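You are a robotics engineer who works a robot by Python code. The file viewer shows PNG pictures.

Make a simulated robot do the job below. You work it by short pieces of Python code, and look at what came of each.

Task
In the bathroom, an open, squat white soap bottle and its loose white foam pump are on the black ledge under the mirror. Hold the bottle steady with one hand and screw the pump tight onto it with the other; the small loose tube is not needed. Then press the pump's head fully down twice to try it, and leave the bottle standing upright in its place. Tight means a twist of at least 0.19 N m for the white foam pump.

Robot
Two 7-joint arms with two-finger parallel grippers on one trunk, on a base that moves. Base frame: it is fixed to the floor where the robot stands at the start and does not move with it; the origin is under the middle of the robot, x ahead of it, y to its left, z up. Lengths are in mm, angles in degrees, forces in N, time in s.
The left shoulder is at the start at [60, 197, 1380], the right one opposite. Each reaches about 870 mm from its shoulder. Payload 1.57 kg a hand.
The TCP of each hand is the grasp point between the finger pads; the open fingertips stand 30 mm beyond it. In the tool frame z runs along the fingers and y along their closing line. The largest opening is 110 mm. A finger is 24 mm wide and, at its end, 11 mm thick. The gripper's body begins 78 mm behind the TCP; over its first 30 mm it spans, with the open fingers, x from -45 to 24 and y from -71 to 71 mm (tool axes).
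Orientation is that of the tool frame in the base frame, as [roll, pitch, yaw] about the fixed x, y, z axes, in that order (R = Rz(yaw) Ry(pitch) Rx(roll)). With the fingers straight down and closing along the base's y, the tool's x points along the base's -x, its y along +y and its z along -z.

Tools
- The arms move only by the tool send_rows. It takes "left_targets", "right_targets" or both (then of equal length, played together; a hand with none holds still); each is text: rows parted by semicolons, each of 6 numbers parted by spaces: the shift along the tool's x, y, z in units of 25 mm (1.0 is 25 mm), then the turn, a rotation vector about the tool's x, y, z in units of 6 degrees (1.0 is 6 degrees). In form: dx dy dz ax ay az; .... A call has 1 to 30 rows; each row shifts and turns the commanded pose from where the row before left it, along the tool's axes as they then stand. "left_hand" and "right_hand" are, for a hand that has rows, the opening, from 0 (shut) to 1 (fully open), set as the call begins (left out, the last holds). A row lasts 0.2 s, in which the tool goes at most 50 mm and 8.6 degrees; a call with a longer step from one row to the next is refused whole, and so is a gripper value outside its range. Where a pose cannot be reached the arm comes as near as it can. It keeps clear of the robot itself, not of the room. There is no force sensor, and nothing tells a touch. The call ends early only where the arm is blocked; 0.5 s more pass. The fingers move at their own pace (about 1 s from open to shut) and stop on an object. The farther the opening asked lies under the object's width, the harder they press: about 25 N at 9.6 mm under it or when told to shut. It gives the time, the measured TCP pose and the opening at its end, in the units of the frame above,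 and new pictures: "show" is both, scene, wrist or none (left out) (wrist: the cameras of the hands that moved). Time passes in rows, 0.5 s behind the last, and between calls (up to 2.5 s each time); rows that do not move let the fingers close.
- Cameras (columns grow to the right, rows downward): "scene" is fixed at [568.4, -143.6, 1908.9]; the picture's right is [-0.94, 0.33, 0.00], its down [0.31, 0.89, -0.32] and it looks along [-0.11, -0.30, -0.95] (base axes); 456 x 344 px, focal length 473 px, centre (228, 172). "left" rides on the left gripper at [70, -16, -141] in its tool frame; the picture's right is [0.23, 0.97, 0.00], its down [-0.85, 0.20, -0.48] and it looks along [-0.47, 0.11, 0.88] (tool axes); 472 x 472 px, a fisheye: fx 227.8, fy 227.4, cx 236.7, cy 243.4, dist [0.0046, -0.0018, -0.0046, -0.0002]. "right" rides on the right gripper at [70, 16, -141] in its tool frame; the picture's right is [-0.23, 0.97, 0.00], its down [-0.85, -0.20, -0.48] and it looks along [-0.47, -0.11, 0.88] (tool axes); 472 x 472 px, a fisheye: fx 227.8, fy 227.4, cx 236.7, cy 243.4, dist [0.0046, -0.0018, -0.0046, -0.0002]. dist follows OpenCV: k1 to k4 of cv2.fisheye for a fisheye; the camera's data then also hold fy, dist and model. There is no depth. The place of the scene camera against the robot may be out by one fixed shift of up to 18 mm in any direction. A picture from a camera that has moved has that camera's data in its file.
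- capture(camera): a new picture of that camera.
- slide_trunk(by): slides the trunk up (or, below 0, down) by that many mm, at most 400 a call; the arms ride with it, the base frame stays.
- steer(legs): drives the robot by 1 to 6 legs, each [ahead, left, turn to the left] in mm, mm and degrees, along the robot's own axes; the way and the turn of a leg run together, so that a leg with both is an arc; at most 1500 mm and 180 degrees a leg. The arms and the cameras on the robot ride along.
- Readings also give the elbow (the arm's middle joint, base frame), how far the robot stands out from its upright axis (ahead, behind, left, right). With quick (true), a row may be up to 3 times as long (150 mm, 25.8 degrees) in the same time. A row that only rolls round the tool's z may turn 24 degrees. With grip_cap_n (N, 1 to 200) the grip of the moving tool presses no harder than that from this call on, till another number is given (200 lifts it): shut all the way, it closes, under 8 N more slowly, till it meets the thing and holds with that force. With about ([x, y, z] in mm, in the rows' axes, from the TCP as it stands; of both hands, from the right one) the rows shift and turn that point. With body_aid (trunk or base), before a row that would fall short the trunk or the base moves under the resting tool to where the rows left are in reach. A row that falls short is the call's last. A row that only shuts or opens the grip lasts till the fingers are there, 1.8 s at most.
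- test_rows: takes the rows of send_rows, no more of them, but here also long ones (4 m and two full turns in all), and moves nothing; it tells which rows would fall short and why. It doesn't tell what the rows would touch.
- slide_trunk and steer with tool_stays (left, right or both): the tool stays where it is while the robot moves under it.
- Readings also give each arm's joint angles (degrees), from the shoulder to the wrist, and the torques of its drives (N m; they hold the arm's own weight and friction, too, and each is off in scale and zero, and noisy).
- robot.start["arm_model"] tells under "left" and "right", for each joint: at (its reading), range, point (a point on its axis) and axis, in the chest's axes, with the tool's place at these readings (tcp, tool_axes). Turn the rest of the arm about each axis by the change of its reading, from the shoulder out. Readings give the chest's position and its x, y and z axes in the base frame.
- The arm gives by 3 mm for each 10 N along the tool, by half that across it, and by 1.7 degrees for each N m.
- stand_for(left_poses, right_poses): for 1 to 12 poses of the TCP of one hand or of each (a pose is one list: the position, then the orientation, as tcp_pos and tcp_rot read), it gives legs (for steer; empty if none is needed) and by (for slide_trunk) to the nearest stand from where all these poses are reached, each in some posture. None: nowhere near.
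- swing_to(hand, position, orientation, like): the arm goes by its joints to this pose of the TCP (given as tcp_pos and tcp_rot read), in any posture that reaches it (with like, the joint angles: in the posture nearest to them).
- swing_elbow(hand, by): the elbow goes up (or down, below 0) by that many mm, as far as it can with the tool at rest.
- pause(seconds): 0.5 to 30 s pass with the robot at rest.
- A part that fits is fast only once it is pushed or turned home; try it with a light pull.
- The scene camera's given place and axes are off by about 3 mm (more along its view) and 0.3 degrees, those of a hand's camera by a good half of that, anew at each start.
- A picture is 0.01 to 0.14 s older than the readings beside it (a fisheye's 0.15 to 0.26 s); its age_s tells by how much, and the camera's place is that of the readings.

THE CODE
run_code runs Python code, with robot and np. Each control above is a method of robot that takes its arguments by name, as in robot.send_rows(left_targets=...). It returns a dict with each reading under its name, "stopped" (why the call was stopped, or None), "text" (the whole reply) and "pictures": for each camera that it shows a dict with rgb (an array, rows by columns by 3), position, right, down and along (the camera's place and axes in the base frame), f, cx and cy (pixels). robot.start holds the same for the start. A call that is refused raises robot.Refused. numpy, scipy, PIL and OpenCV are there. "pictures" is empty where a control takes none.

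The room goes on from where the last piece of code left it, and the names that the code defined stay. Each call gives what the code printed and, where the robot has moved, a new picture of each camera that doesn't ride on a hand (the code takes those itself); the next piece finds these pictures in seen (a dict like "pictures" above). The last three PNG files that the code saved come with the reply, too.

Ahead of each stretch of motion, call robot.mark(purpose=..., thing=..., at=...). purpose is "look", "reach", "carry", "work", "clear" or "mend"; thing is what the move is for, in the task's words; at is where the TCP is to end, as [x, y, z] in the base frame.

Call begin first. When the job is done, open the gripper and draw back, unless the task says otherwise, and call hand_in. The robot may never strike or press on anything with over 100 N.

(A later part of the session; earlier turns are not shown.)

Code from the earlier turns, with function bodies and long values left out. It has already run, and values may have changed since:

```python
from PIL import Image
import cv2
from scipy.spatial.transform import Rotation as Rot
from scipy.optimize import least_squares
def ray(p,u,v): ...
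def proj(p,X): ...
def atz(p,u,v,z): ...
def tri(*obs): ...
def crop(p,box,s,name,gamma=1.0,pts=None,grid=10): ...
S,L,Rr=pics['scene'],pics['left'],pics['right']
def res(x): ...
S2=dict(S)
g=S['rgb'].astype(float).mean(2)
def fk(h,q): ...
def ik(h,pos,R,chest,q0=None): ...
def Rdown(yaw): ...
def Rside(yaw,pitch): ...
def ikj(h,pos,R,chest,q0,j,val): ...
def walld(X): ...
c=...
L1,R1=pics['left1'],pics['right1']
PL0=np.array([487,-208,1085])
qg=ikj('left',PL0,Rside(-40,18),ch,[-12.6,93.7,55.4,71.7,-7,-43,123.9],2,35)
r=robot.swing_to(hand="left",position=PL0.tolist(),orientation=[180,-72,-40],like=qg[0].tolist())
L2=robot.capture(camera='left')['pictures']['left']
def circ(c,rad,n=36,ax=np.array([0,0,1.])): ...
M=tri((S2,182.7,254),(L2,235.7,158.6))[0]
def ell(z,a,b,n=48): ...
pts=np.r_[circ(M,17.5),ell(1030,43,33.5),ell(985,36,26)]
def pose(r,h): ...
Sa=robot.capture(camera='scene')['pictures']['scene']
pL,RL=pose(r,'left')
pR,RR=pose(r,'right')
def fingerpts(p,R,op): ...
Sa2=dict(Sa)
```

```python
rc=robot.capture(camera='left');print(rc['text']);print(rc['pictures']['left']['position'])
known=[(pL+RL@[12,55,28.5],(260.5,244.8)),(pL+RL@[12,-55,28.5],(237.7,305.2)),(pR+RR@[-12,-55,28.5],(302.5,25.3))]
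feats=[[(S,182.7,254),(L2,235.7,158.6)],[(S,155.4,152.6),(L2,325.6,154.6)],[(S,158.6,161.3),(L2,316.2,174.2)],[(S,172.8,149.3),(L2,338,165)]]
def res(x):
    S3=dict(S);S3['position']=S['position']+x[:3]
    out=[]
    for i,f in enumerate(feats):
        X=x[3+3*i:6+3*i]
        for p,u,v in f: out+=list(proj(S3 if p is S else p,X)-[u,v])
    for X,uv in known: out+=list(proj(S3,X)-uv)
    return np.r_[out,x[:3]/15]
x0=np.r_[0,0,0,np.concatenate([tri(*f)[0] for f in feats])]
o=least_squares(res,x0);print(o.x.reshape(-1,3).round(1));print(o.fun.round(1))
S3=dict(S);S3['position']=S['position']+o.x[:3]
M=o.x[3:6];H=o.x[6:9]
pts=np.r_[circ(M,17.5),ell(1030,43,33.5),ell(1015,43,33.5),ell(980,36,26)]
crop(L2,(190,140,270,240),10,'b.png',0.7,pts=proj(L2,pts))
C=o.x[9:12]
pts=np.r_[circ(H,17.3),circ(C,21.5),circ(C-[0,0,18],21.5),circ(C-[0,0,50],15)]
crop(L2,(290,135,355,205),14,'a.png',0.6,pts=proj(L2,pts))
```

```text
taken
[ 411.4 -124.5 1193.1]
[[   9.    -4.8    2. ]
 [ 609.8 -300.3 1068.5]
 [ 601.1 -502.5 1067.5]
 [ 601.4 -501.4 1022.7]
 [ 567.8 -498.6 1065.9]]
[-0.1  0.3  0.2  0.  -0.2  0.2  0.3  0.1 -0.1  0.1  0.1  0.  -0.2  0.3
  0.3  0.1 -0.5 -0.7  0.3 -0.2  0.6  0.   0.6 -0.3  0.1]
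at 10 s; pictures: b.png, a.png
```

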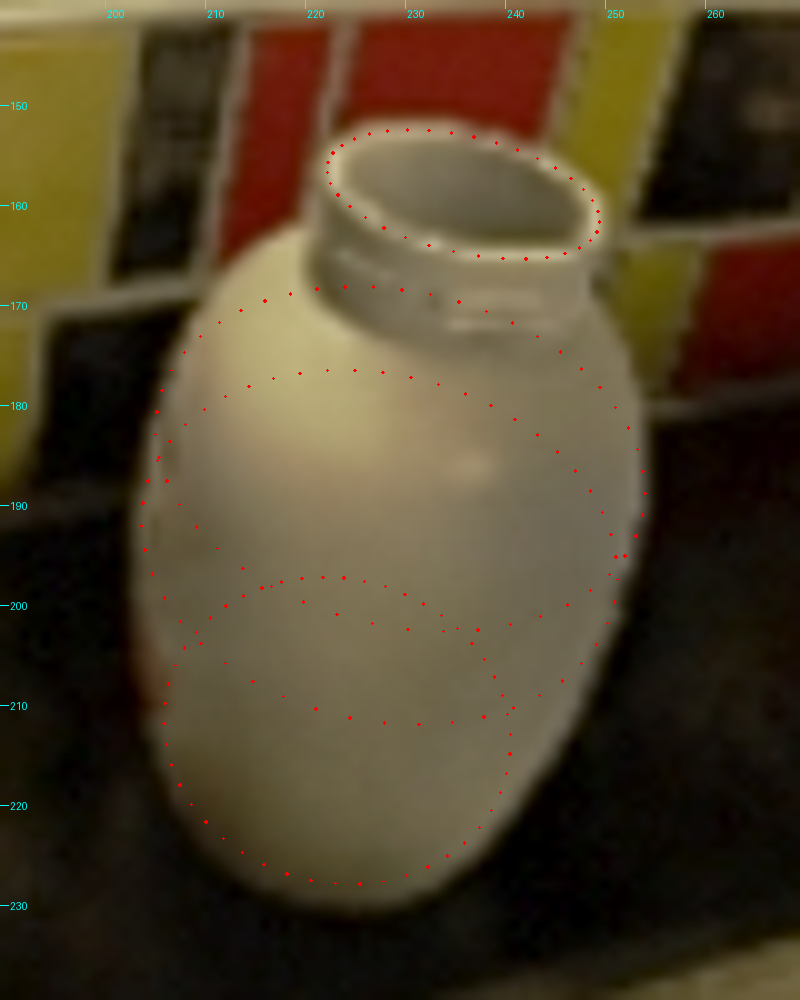

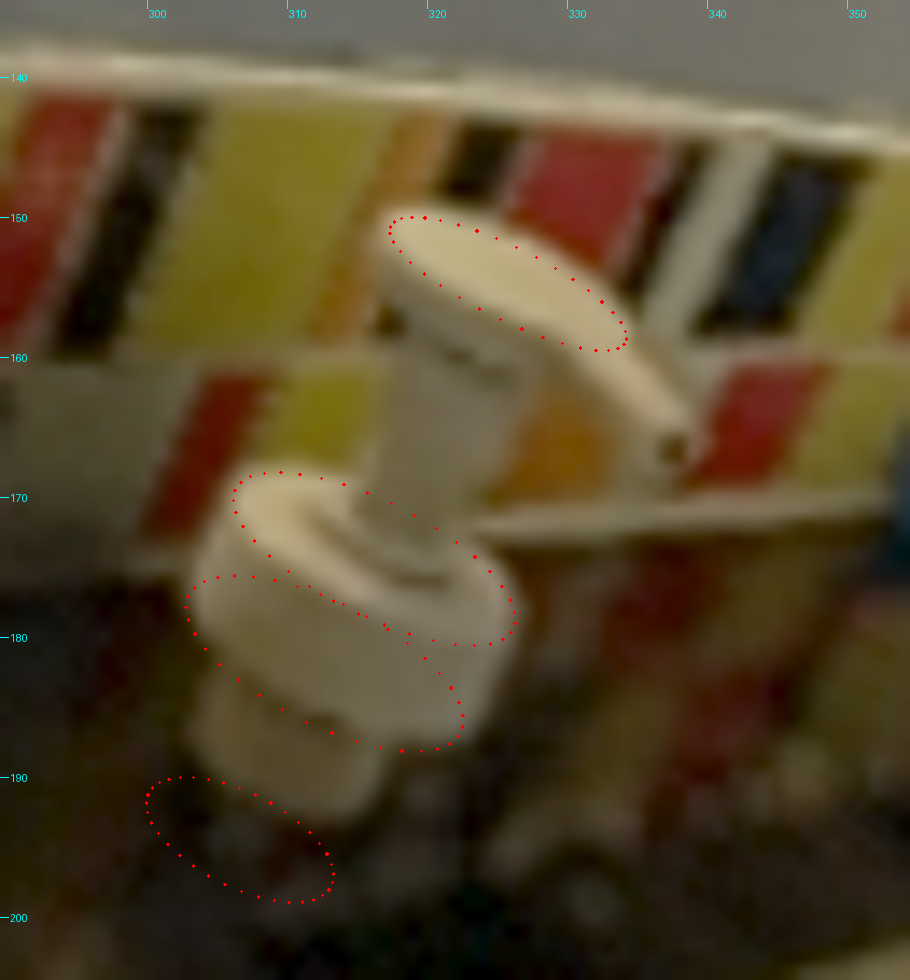

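```python
crop(L2,(40,135,240,235),7,'a.png',0.6)
crop(L1,(140,225,260,290),11,'b.png',0.6)
crop(L2,(285,160,345,215),16,'c.png',0.35)
```

```text
at 10 s; pictures: a.png, b.png, c.png
```

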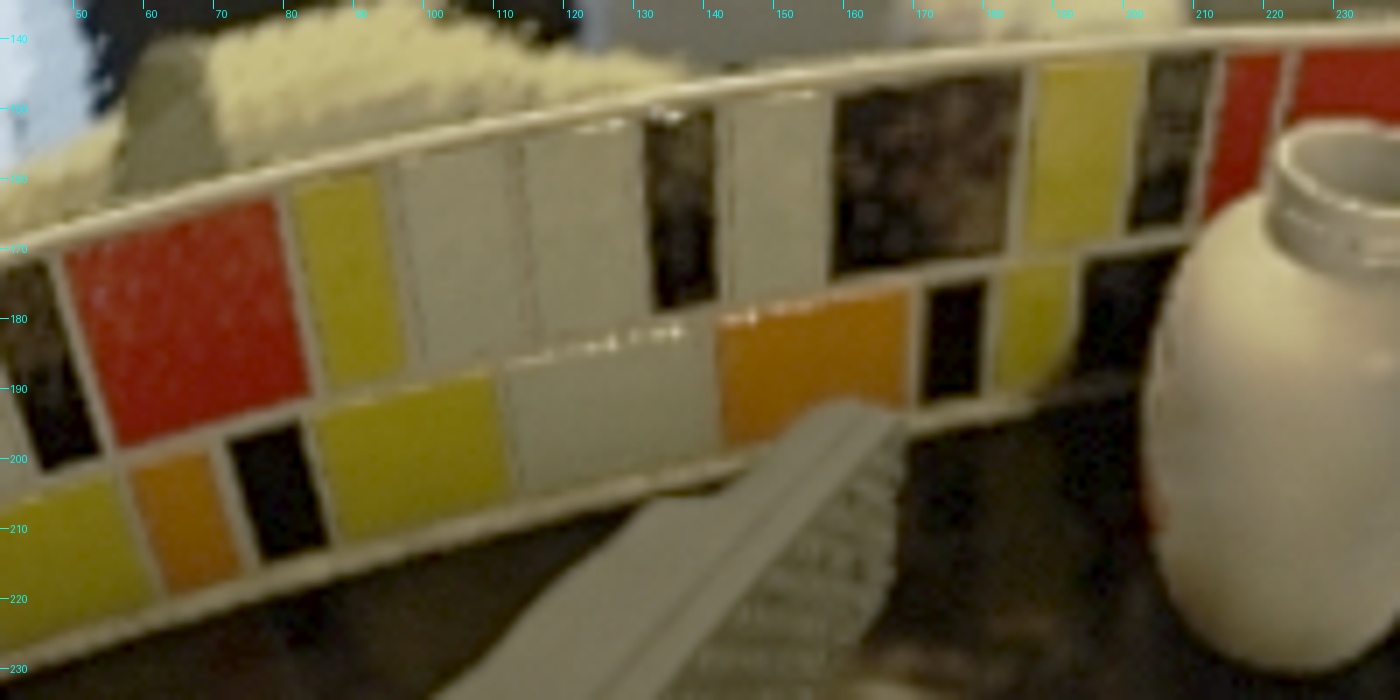

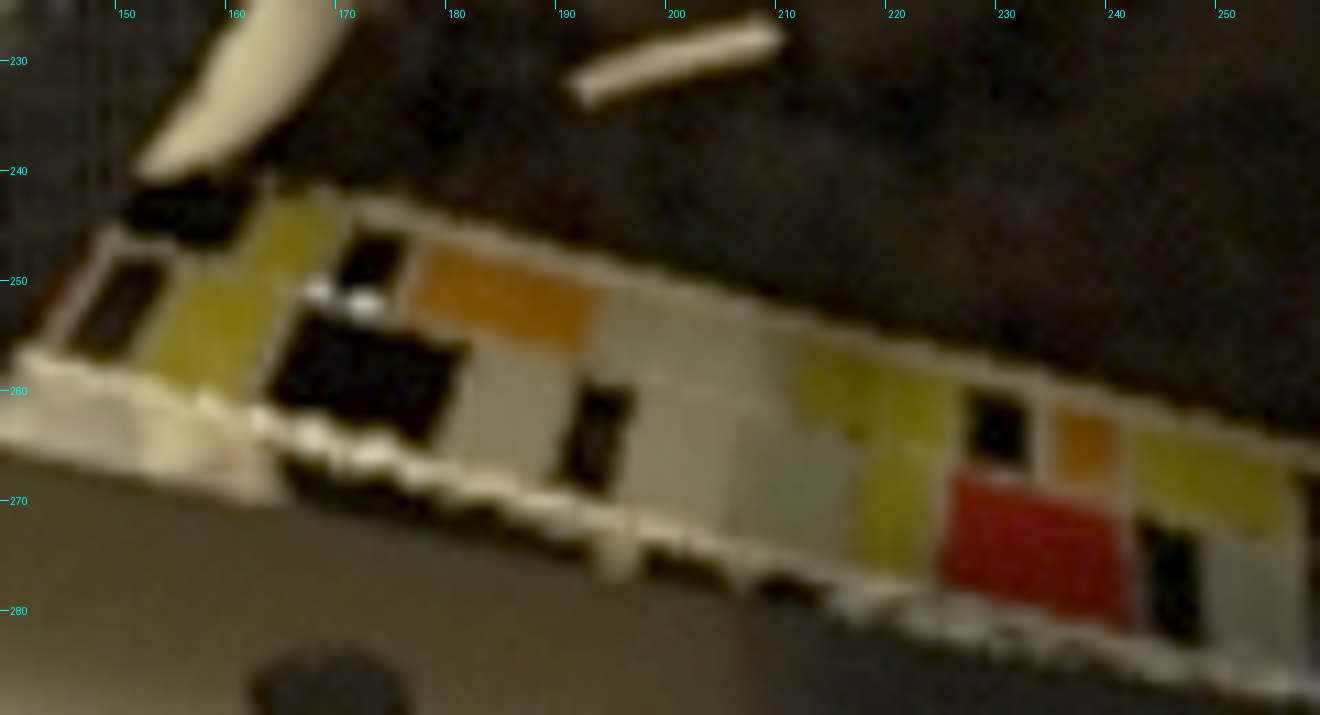

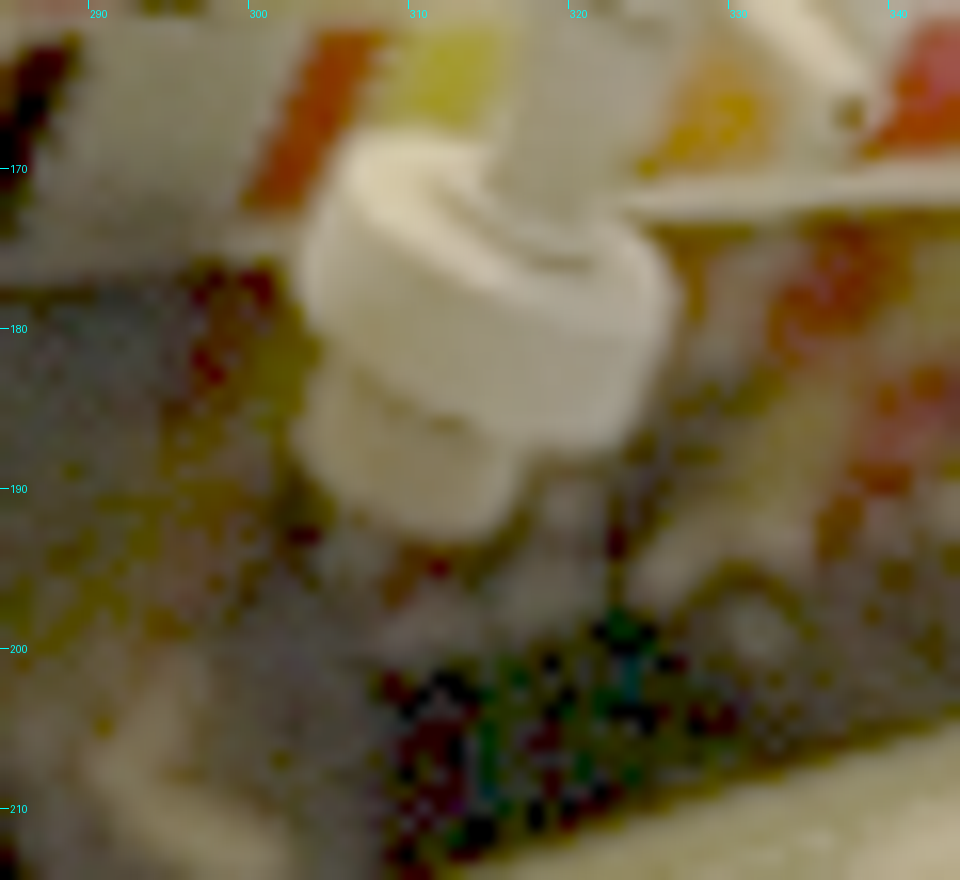

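```python
print('orange bl',tri((L2,142.7,198.5),(L1,194.2,250.7)))
print('orange tr',tri((L2,169.7,175.5),(L1,176,253.3)))
print('red br',tri((L2,84,191.3),(L1,226,267.2)),'red bl',tri((L2,56,198.8),(L1,241.3,272)))
print('red tr',tri((L2,79,162.5),(L1,224.7,277.3)))
print('junction',tri((L2,143,201.8),(L1,194.6,248.8)))
for z in(975,980,985):
    print(z,'back',[atz(L2,*q,z).round() for q in[(143,202),(260,180.5),(295,176.3)]],[atz(S3,*q,z).round() for q in[(154,282),(166.5,343)]])
    print('  front',[atz(L2,*q,z).round() for q in[(150,265),(250,238),(320,212)]],[atz(S3,*q,z).round() for q in[(179.5,131),(195,200),(232.5,343)]])
    W=np.array([atz(S3,u,v,z+40)[:2] for u,v in c],np.float32) if not isinstance(c,str) else None
m=(g[232:282,158:209]>45).astype(np.uint8)
n,lab=cv2.connectedComponents(m);k=lab[25,10]
cc=max(cv2.findContours((lab==k).astype(np.uint8),cv2.RETR_EXTERNAL,cv2.CHAIN_APPROX_NONE)[0],key=len)[:,0]+[158,232]
for z in(1000,1015,1030):
    W=np.array([atz(S3,u,v,z)[:2] for u,v in cc],np.float32);print(z,cv2.fitEllipse(W))
# half width against height from the left silhouette: closest approach of edge rays to the short-axis plane
u_=np.array([.767,-.641,0]);v_=np.array([.641,.767,0])
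gl=L2['rgb'].astype(float).mean(2)
for row in range(170,228,4):
    line=gl[row]
    xs=np.arange(195,262);b=line[xs]>np.max(line[xs])*0.4
    i=np.where(b)[0];e=[xs[i[0]]-.5,xs[i[-1]]+.5];out=[]
    for uu in e:
        o_,d_=ray(L2,uu,row);t=((M-o_)@u_)/(d_@u_);X=o_+t*d_;out.append((round((X-M)@v_,1),round(X[2])))
    print(row,e,out)
```

```text
orange bl (array([ 694.1, -207.2,  971.3]), [3.7, 3.7])
orange tr (array([ 691.5, -250.7, 1004.7]), [2.5, 2.5])
red br (array([ 697. , -119.6, 1012. ]), [2.6, 2.6]) red bl (array([ 703.1,  -77.5, 1011. ]), [3.6, 3.6])
red tr (array([ 694.3, -121.3, 1058.3]), [3.0, 3.0])
junction (array([ 690.9, -206.9,  967. ]), [4.1, 4.1])
975 back [array([ 683., -201.,  975.]), array([ 668., -426.,  975.]), array([ 661., -527.,  975.])] [array([ 682., -284.,  975.]), array([ 691., -170.,  975.])]
  front [array([ 568., -169.,  975.]), array([ 552., -308.,  975.]), array([ 549., -479.,  975.])] [array([ 540., -572.,  975.]), array([ 556., -415.,  975.]), array([ 575., -129.,  975.])]
980 back [array([ 677., -199.,  980.]), array([ 662., -419.,  980.]), array([ 655., -518.,  980.])] [array([ 681., -284.,  980.]), array([ 691., -170.,  980.])]
  front [array([ 564., -168.,  980.]), array([ 549., -304.,  980.]), array([ 545., -471.,  980.])] [array([ 540., -570.,  980.]), array([ 556., -413.,  980.]), array([ 575., -129.,  980.])]
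985 back [array([ 670., -197.,  985.]), array([ 656., -412.,  985.]), array([ 649., -509.,  985.])] [array([ 681., -283.,  985.]), array([ 690., -170.,  985.])]
  front [array([ 561., -167.,  985.]), array([ 545., -300.,  985.]), array([ 542., -463.,  985.])] [array([ 540., -568.,  985.]), array([ 556., -412.,  985.]), array([ 575., -129.,  985.])]
1000 ((610.0296630859375, -304.6787109375), (69.39305877685547, 88.21054077148438), 50.13933181762695)
1015 ((609.4925537109375, -302.1055908203125), (68.2503662109375, 86.75798797607422), 50.13933563232422)
1030 ((608.9554443359375, -299.532470703125), (67.10767364501953, 85.30543518066406), 50.13932418823242)
170 [np.float64(194.5), np.float64(249.5)] [(np.float64(50.2), 1040), (np.float64(-20.4), 1057)]
174 [np.float64(207.5), np.float64(251.5)] [(np.float64(32.1), 1038), (np.float64(-24.4), 1052)]
178 [np.float64(206.5), np.float64(253.5)] [(np.float64(32.6), 1031), (np.float64(-28.5), 1046)]
182 [np.float64(205.5), np.float64(253.5)] [(np.float64(33.1), 1024), (np.float64(-30.0), 1040)]
186 [np.float64(204.5), np.float64(253.5)] [(np.float64(33.6), 1018), (np.float64(-31.6), 1034)]
190 [np.float64(203.5), np.float64(254.5)] [(np.float64(34.1), 1011), (np.float64(-34.6), 1028)]
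194 [np.float64(203.5), np.float64(253.5)] [(np.float64(33.3), 1004), (np.float64(-35.0), 1022)]
198 [np.float64(203.5), np.float64(251.5)] [(np.float64(32.4), 997), (np.float64(-34.0), 1014)]
202 [np.float64(203.5), np.float64(251.5)] [(np.float64(31.6), 990), (np.float64(-35.8), 1007)]
206 [np.float64(204.5), np.float64(249.5)] [(np.float64(29.2), 983), (np.float64(-34.8), 1000)]
210 [np.float64(205.5), np.float64(247.5)] [(np.float64(26.8), 976), (np.float64(-33.8), 992)]
214 [np.float64(205.5), np.float64(245.5)] [(np.float64(25.9), 968), (np.float64(-32.8), 984)]
218 [np.float64(209.5), np.float64(242.5)] [(np.float64(18.8), 962), (np.float64(-30.2), 975)]
222 [np.float64(213.5), np.float64(239.5)] [(np.float64(11.5), 955), (np.float64(-27.6), 966)]
226 [np.float64(214.5), np.float64(236.5)] [(np.float64(8.8), 947), (np.float64(-24.9), 956)]
at 10 s; pictures: none, as the robot has not moved
```

```python
CMD={'left':(PL0.astype(float),Rside(-40,18)),'right':pose(r,'right')}
def rows_for(start,poses):
    p,R=start;out=[]
    for p2,R2 in poses:
        d=R.T@(np.array(p2)-p)/25;a=np.degrees(Rot.from_matrix(R.T@R2).as_rotvec())/6
        out.append(' '.join('%.5f'%x for x in np.r_[d,a]));p,R=np.array(p2,float),R2
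    return '; '.join(out)
def ease(n):
    w=np.minimum(1,np.minimum(np.arange(n)+1,n-np.arange(n))/3.0);return np.cumsum(w)/w.sum()
def path(start,end,n,ctrl=(),lin=False):
    # Bezier path of the position, slerp of the orientation
    P=[np.array(start[0],float)]+[np.array(c,float) for c in ctrl]+[np.array(end[0],float)]
    def bez(t):
        Q=P
        while len(Q)>1: Q=[(1-t)*a+t*b for a,b in zip(Q,Q[1:])]
        return Q[0]
    T=np.linspace(0,1,200);B=np.array([bez(t) for t in T]);s=np.r_[0,np.cumsum(np.linalg.norm(np.diff(B,axis=0),axis=1))]
    rv=Rot.from_matrix(start[1].T@end[1]).as_rotvec();out=[]
    for e in (np.arange(1,n+1)/n if lin else ease(n)):
        t=np.interp(e*s[-1],s,T) if s[-1]>1e-6 else e
        out.append((bez(t),start[1]@Rot.from_rotvec(rv*e).as_matrix()))
    return out
LOG=[]
def send(left=None,right=None,test=False,quiet=False,**kw):
    global r
    n=max(len(x) for x in(left,right) if x is not None);a={}
    for h,ps in(('left',left),('right',right)):
        if ps is not None:
            ps=list(ps)+[ps[-1]]*(n-len(ps));a[h+'_targets']=rows_for(CMD[h],ps)
    if test:
        t=robot.test_rows(**a);print(t['text']);return t
    r=robot.send_rows(**a,**kw);LOG.append(r)
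    for h,ps in(('left',left),('right',right)):
        if ps is not None: CMD[h]=(np.array(ps[-1][0],float),ps[-1][1])
    if r['stopped']:
        print('STOPPED',r['stopped'],r['text'])
    if not quiet:
        for h in('left','right'):
            p,R=pose(r,h)
            print(h,p,'err',(p-CMD[h][0]).round(1),np.degrees(Rot.from_matrix(R@CMD[h][1].T).as_rotvec()).round(2),'open',r[h+'_opening'],'q',r[h+'_joint angles'],'tq',r[h+'_joint torques'])
    return r
def cap(c): return robot.capture(camera=c)['pictures'][c]
B0=np.array([609.6,-301.0,0]);RG=Rside(-40,18)
PG=B0-5*u_+[0,0,1015]
lp=path(CMD['left'],(PG,RG),11,ctrl=[PG-75*u_+[0,0,15]])
PH=np.array([601,-502,1112.])
rp=path(CMD['right'],(PH,Rdown(-4)),14,ctrl=[[570,-502,1230]])
send(lp,rp,test=True)
print([np.round(p[0]).tolist() for p in lp]);print([np.round(p[0]).tolist() for p in rp])
```

```text
every row is in reach
[[491.0, -211.0, 1081.0], [499.0, -217.0, 1074.0], [512.0, -225.0, 1064.0], [525.0, -235.0, 1055.0], [538.0, -244.0, 1046.0], [551.0, -254.0, 1038.0], [565.0, -265.0, 1031.0], [578.0, -275.0, 1024.0], [592.0, -286.0, 1019.0], [601.0, -294.0, 1016.0], [606.0, -298.0, 1015.0]]
[[304.0, -501.0, 1287.0], [324.0, -501.0, 1282.0], [354.0, -501.0, 1275.0], [384.0, -501.0, 1266.0], [413.0, -501.0, 1257.0], [442.0, -501.0, 1247.0], [470.0, -501.0, 1235.0], [498.0, -502.0, 1221.0], [525.0, -502.0, 1205.0], [550.0, -502.0, 1187.0], [572.0, -502.0, 1166.0], [589.0, -502.0, 1141.0], [598.0, -502.0, 1122.0], [601.0, -502.0, 1112.0]]
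at 10 s; pictures: scene
```

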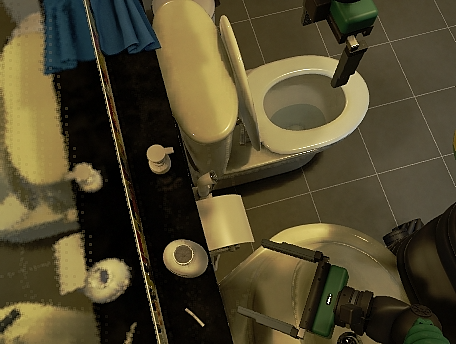

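```python
Hm=atz(S3,82,171,1067.5);mid=(Hm+H)/2;print('mirror at',mid.round(1))
assert mid[0]>658
PH=np.array([597,-502,1112.])
rp=path(CMD['right'],(PH,Rdown(-4)),14,ctrl=[[570,-502,1230]])
robot.mark(purpose="reach",thing="soap bottle (left hand) and foam pump (right hand)",at=PG.round().tolist())
send(lp,rp,left_hand=0.82,right_hand=0.64)
L3=cap('left');R3=cap('right')
crop(L3,(0,0,472,472),2,'a.png',0.7,grid=0)
crop(R3,(0,0,472,472),2,'b.png',0.7,grid=0)
print(r['chest position'])
```

```text
mirror at [ 671.5 -507.6 1067.5]
left [ 605.8 -299.7 1015.1] err [ 0.  -1.9  0.1] [ 0.21 -0.04 -0.13] open 89.6 q [-12.0, 93.8, 36.5, 73.5, -16.8, -46.1, 146.5] tq [0.47, -16.99, 5.24, -2.86, -0.45, -1.06, 0.04]
right [ 594.9 -501.3 1114.7] err [-2.1  0.7  2.7] [0.11 0.09 0.2 ] open 70.2 q [27.4, 63.9, 8.3, 56.6, -8.6, 59.9, -15.6] tq [-0.16, -19.31, 0.78, -7.17, 0.0, 0.05, 0.01]
[4.1, -73.3, 1380.0]
at 14 s; pictures: scene, a.png, b.png
```

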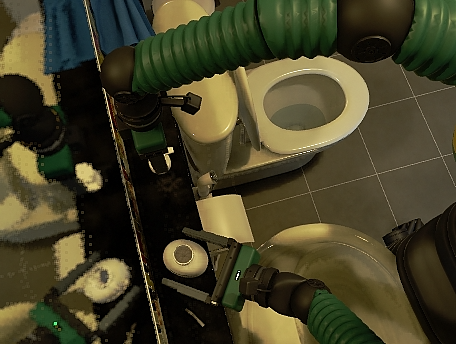

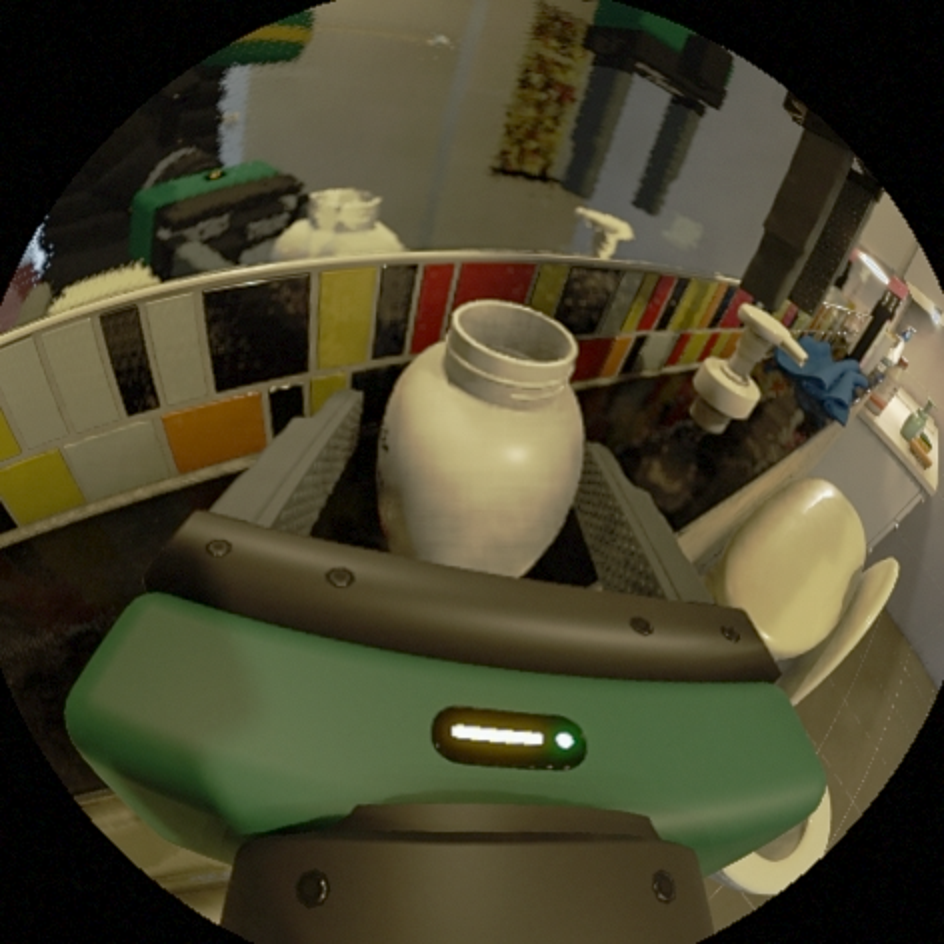

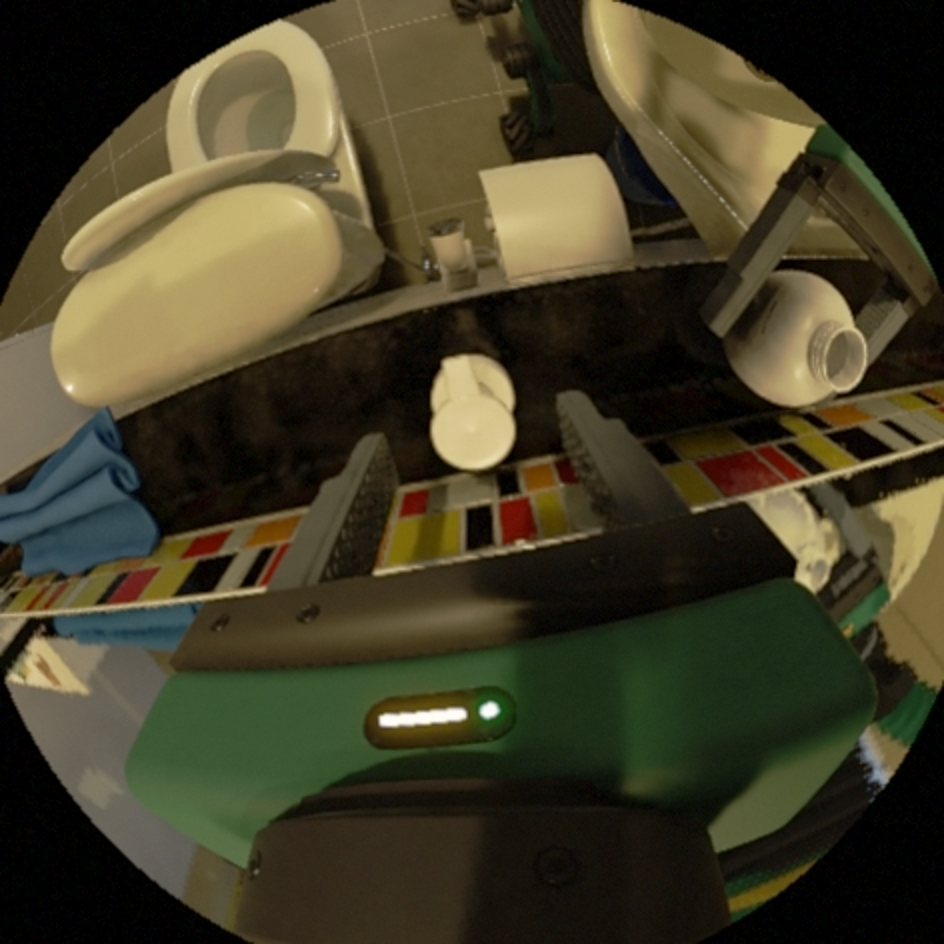

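```python
crop(L3,(205,135,305,220),10,'a.png',0.9)
crop(L3,(335,140,415,225),11,'b.png',0.7)
im1=crop(R3,(205,170,270,245),10,None,1.6);im2=crop(R3,(385,145,450,220),10,None,1.0)
W=Image.new('RGB',(1300,750));W.paste(im1,(0,0));W.paste(im2,(650,0));W.save('c.png')
```

```text
at 14 s; pictures: a.png, b.png, c.png
```

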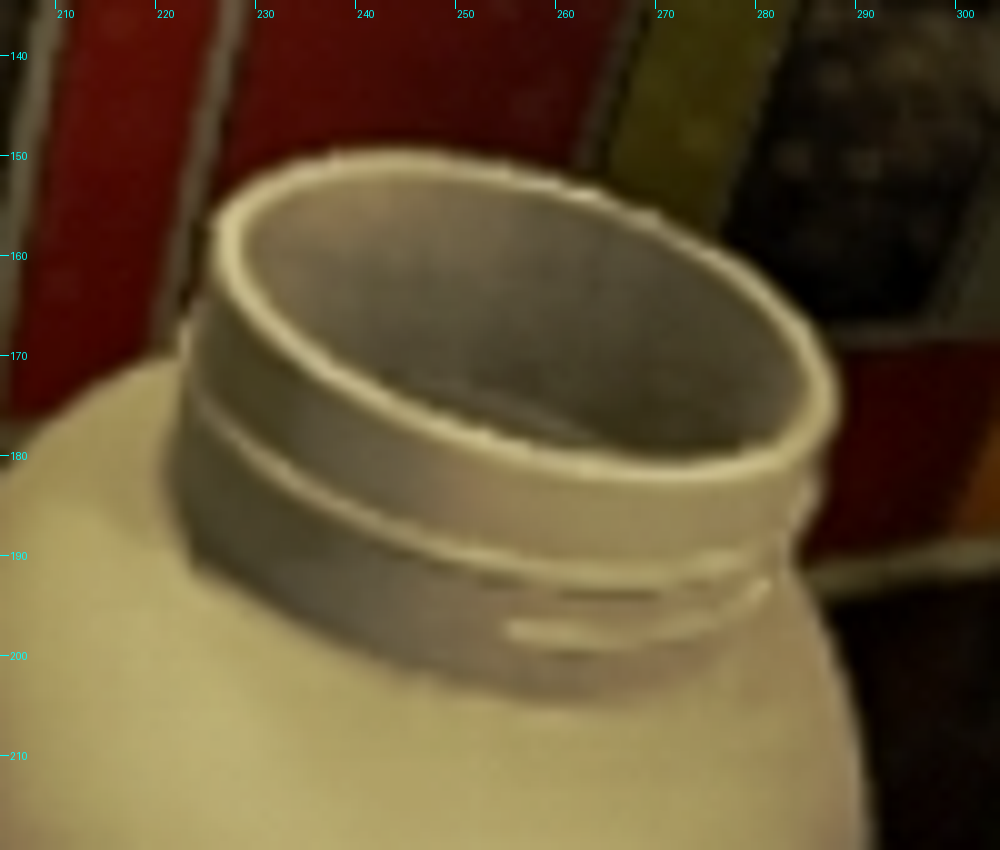

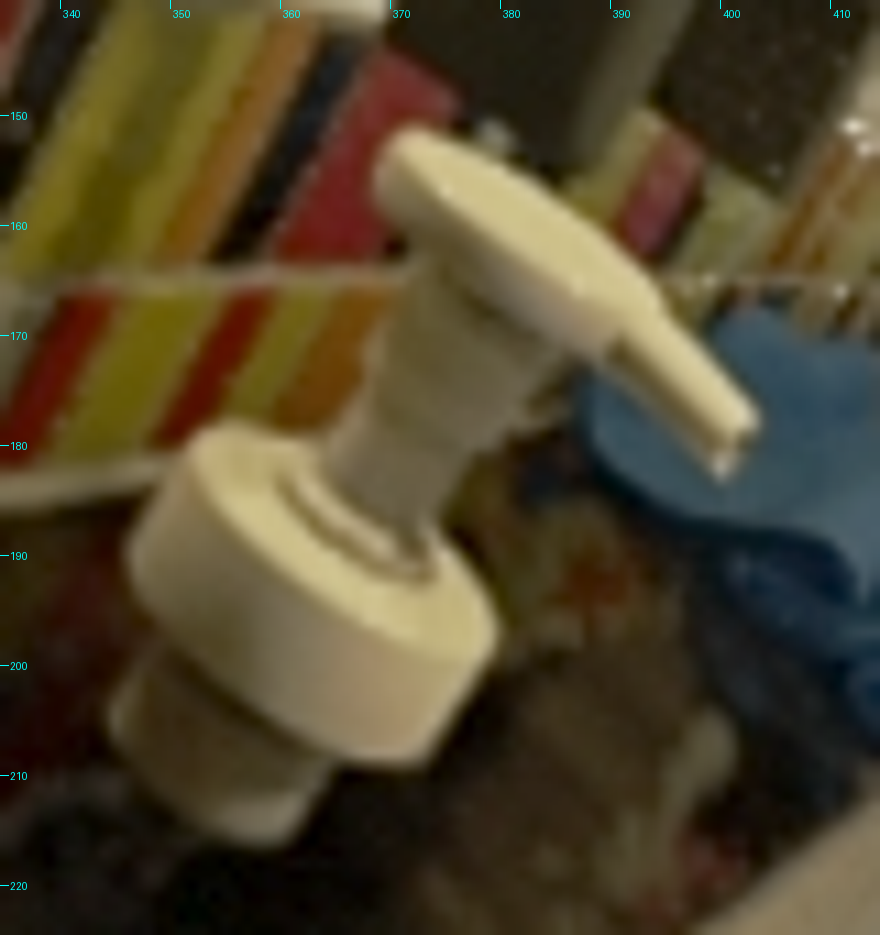

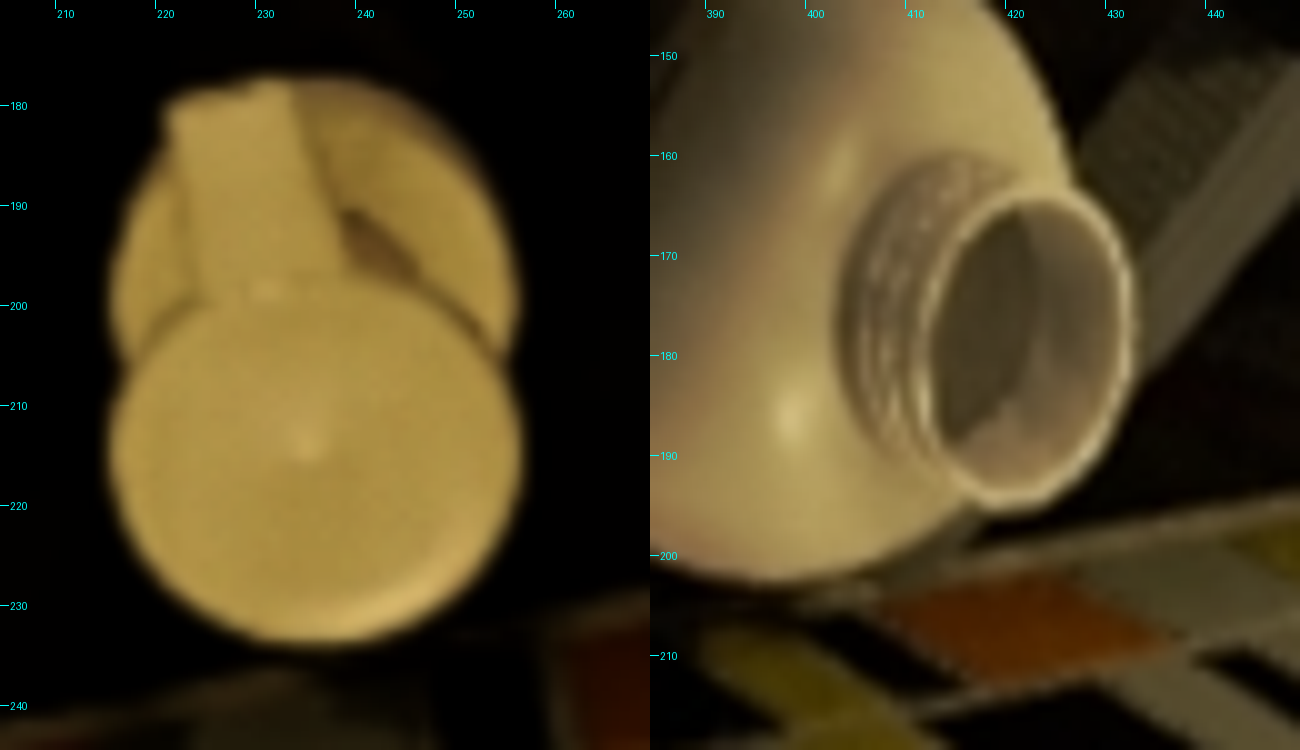

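```python
def cdist(p,c,rad,uv,ax=np.array([0,0,1.])):
    q=proj(p,circ(c,rad,360,ax));uv=np.atleast_2d(uv)
    a=q;b=np.roll(q,-1,0);d=b-a
    t=np.clip(((uv[:,None]-a)*d).sum(2)/(d*d).sum(1),0,1)
    D=np.linalg.norm(uv[:,None]-a-t[...,None]*d,axis=2)
    i=D.argmin(1);s=np.sign(d[i,0]*(uv-a[i])[:,1]-d[i,1]*(uv-a[i])[:,0])
    return D.min(1)*s
def fitc(obs,c0,r0,fixr=False):
    f=lambda x:np.concatenate([cdist(p,x[:3],r0 if fixr else x[3],uv) for p,uv in obs])
    o=least_squares(f,np.r_[c0,r0]);return o.x.round(2),np.abs(o.fun).max().round(2)
rimL=[(227.3,159),(230,153.8),(238,150.6),(246,150.7),(255,152),(263,153.8),(272,157.7),(280,163),(285,168.5),(287,174.5),(284,179.5),(278,181.3),(270,181.7),(261,180.6),(252,178.2),(243,174.6),(235,170),(229.5,164.7)]
rimR=[(411.8,183),(412.7,175),(416,167.7),(420,164.2),(424,163.6),(429,166.5),(432,173),(432.2,180),(429.7,187),(425,193.3),(420.5,194.7),(415.5,192.5),(412.7,188.5)]
print('rim LR',fitc([(L3,rimL),(R3,rimR)],M,17.5))
print('rim L r17.5',fitc([(L3,rimL)],M,17.5,True))
print('rim centres',tri((L3,257.3,166),(R3,422,179.2),(S3,182.7,254),(L2,235.7,158.6)))
headR=[(215.4,215),(218,225),(225,232),(236,234.2),(246,231.5),(254,224),(256.7,214.5),(254,205),(247,199),(218.5,205)]
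headL=[(371.5,151.3),(377,153),(384,157.5),(391,163.3),(394.3,168),(383,165.5),(376,160),(371,154.5)]
print('head',fitc([(R3,headR),(L3,headL)],H,17.3))
colR=[(215.4,199),(217,191),(256.3,199),(254,190),(248,182.5),(240,178.8)]
colL=[(352.3,180),(356,178.2),(361,179.5),(376,190.5),(379.5,196),(376,199.3),(369,197.7),(361,192.7),(354.5,185.5)]
print('collar',fitc([(R3,colR),(L3,colL)],C,21.5))
print('noz',tri((R3,227,178.7),(L3,402.5,179)))
pL,RL=pose(r,'left');pR,RR=pose(r,'right')
print(L3['position']-(pL+RL@[70,-16,-141]),R3['position']-(pR+RR@[70,16,-141]))
```

```text
rim LR (array([ 608.09, -301.02, 1069.22,   17.34]), np.float64(0.5))
rim L r17.5 (array([ 608.46, -301.44, 1068.97,   17.5 ]), np.float64(0.41))
rim centres (array([ 609. , -300.7, 1068.2]), [1.0, 0.6, 0.5, 1.2])
head (array([ 598.22, -502.09, 1068.47,   18.4 ]), np.float64(1.23))
collar (array([ 597.41, -501.84, 1024.  ,   22.3 ]), np.float64(0.92))
noz (array([ 564.9, -499.7, 1065.6]), [0.4, 0.4])
[-1.13518596  1.4762695  -0.7911293 ] [0.75632652 0.95789776 0.15033131]
at 14 s; pictures: none, as the robot has not moved
```

```python
def toolcam(p,h,cal=np.zeros(6)):
    s=-1 if h=='left' else 1
    q=dict(p);q['position']=np.array([70,16*s,-141.])+cal[:3]
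    A=Rot.from_rotvec(np.radians(cal[3:])).as_matrix()@AX[h]
    q['right'],q['down'],q['along']=A.T;return q
def axes_in_tool(p,R): return R.T@np.array([p['right'],p['down'],p['along']]).T
Ls=[axes_in_tool(L,Rdown(0)),axes_in_tool(L2,RG),axes_in_tool(L3,RG)]
Rs=[axes_in_tool(Rr,Rdown(0)),axes_in_tool(R3,Rdown(-4))]
for a in Ls+Rs: print(a.T.round(4).tolist())
AX={'left':Rot.from_matrix(Ls).mean().as_matrix(),'right':Rot.from_matrix(Rs).mean().as_matrix()}
def fedges(op): return np.array([[x,s*op/2,z] for s in(-1,1) for x in(-12,12) for z in np.linspace(-60,30,19)])
crop(R3,(135,180,345,300),7,'a.png',0.5,pts=proj(toolcam(R3,'right'),fedges(70.2)))
crop(Rr,(100,180,400,310),5,'b.png',0.5,pts=proj(toolcam(Rr,'right'),fedges(109.9)))
crop(L2,(100,180,400,310),5,'c.png',0.5,pts=proj(toolcam(L2,'left'),fedges(109.8)))
```

```text
[[0.2277, 0.9737, -0.0009], [-0.8551, 0.1995, -0.4785], [-0.4658, 0.1097, 0.8781]]
[[0.2224, 0.975, 0.0007], [-0.8555, 0.1956, -0.4796], [-0.4677, 0.1059, 0.8775]]
[[0.2228, 0.9749, 0.0003], [-0.8551, 0.1956, -0.4804], [-0.4683, 0.1067, 0.877]]
[[-0.2269, 0.974, -0.0009], [-0.8555, -0.1997, -0.4778], [-0.4655, -0.1076, 0.8785]]
[[-0.224, 0.9746, -0.0013], [-0.8555, -0.1972, -0.4787], [-0.4669, -0.1062, 0.878]]
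at 14 s; pictures: a.png, b.png, c.png
```

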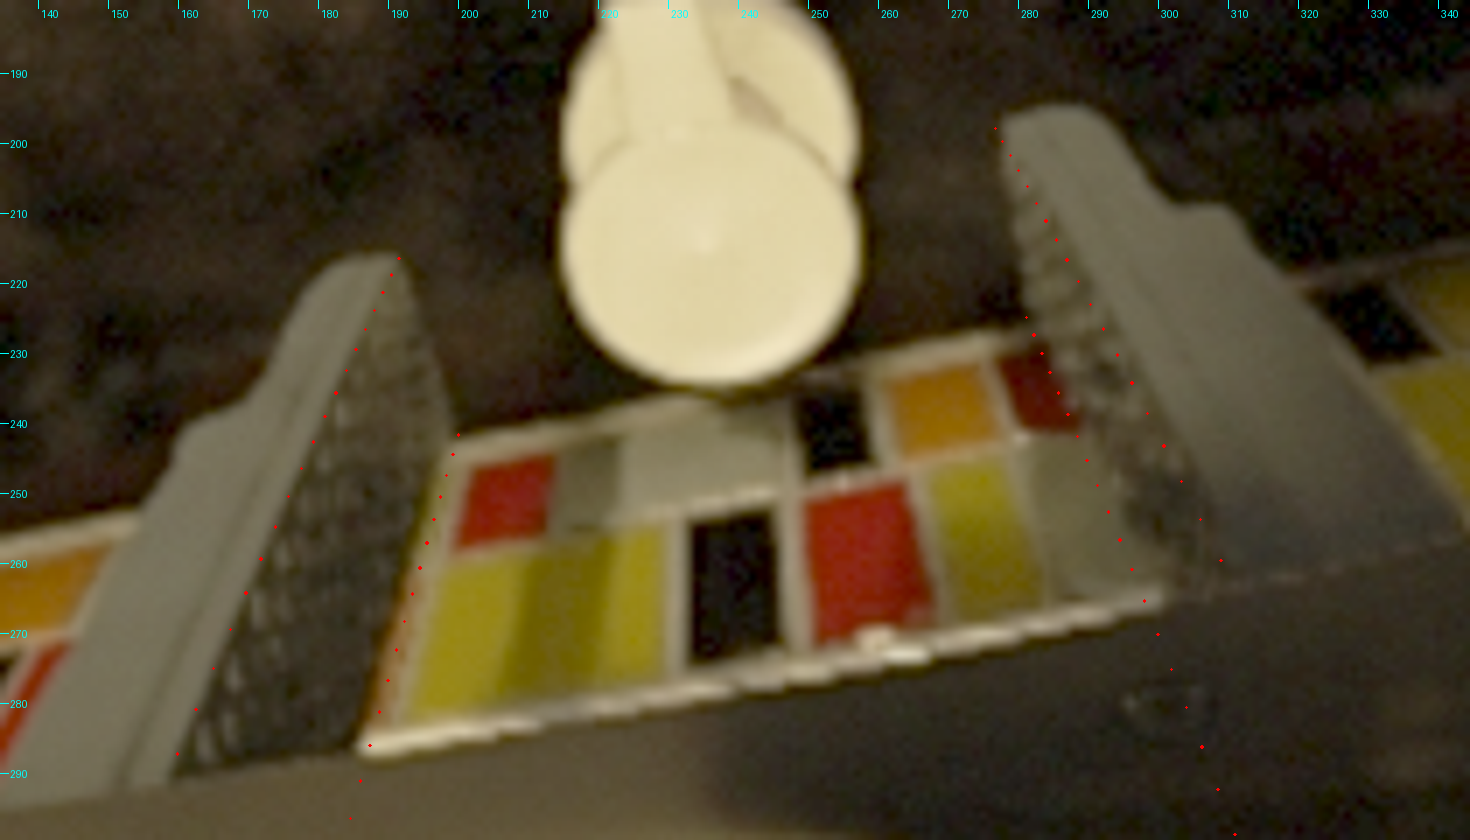

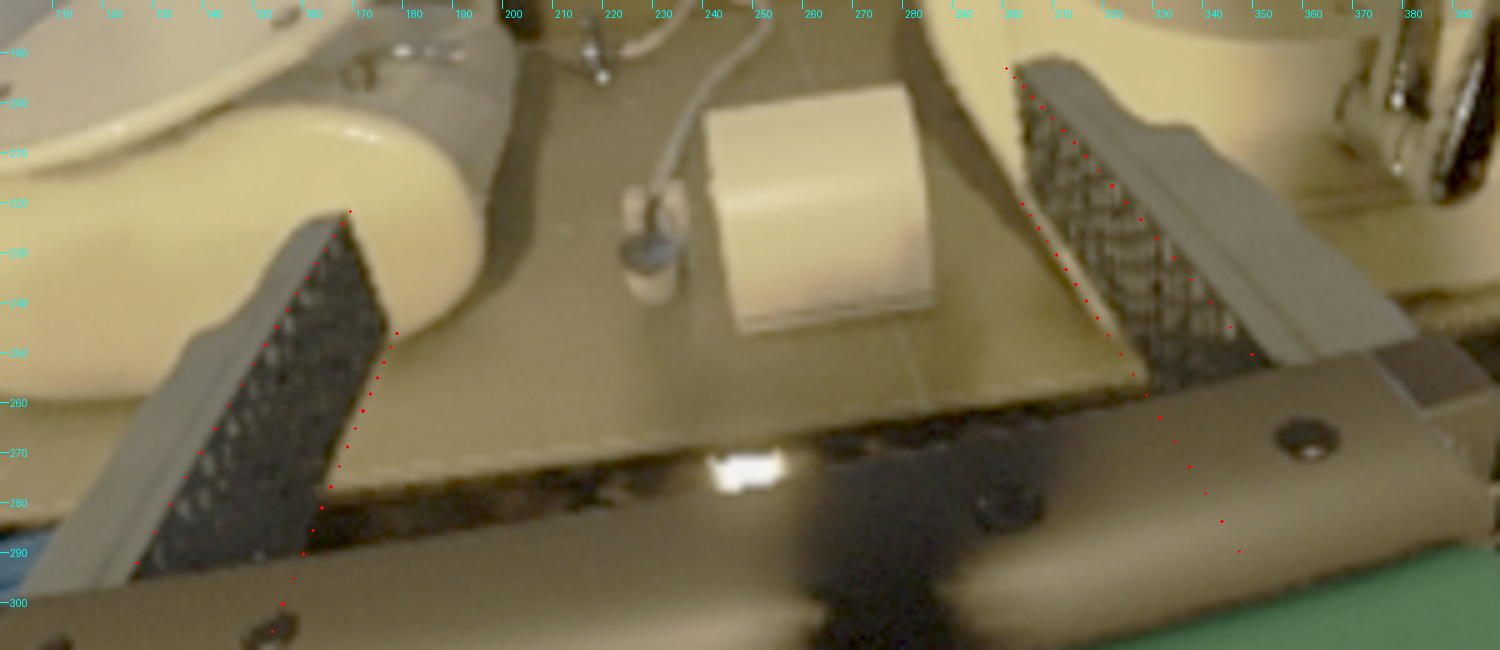

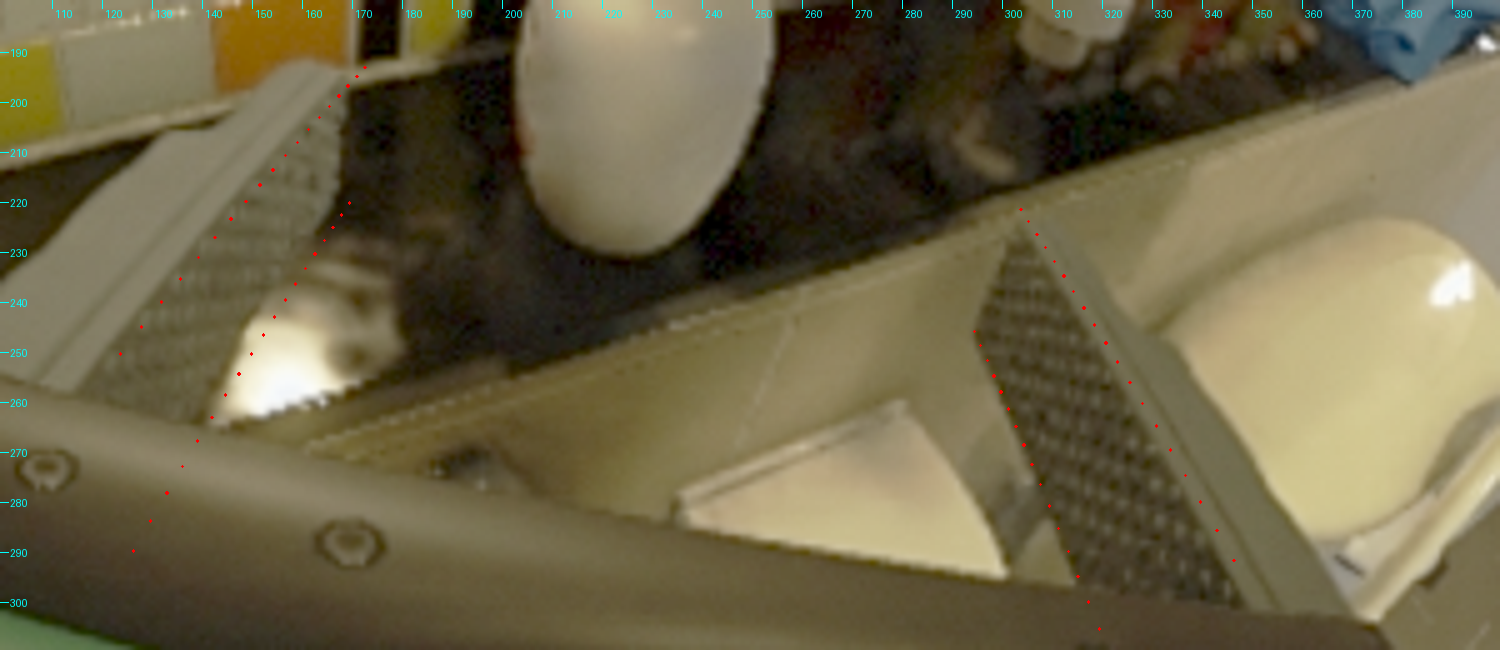

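```python
CMD['right']=(np.array([595.3,-500.8,1114.8]),Rdown(-4))
PP=np.array([597.4,-502.5,1037.5])
robot.mark(purpose="reach",thing="foam pump's collar (right hand), gripping the soap bottle (left hand)",at=PP.round().tolist())
rp=path(CMD['right'],(PP,Rdown(-4)),7)
send([CMD['left']],rp,left_hand=0.0)
L4=cap('left');R4=cap('right')
crop(L4,(150,100,440,310),4,'a.png',0.7)
crop(R4,(140,170,340,320),6,'b.png',1.0,pts=proj(toolcam(R4,'right'),np.r_[circ([0,0,-31],18.2),circ([0,0,13.5],22)]))
```

```text
left [ 605.9 -299.7 1015.3] err [ 0.1 -1.9  0.3] [ 0.13  0.15 -0.2 ] open 65.8 q [-11.9, 93.9, 36.7, 73.4, -17.0, -45.9, 146.7] tq [1.07, -15.73, 4.27, -2.81, -0.09, -0.7, 0.08]
right [ 597.9 -503.6 1036.8] err [ 0.5 -1.1 -0.7] [0.11 0.19 0.2 ] open 70.2 q [26.7, 74.7, 7.6, 50.0, -8.8, 55.7, -15.9] tq [-0.39, -20.96, 0.38, -6.11, -0.01, -0.04, 0.13]
at 16 s; pictures: scene, a.png, b.png
```

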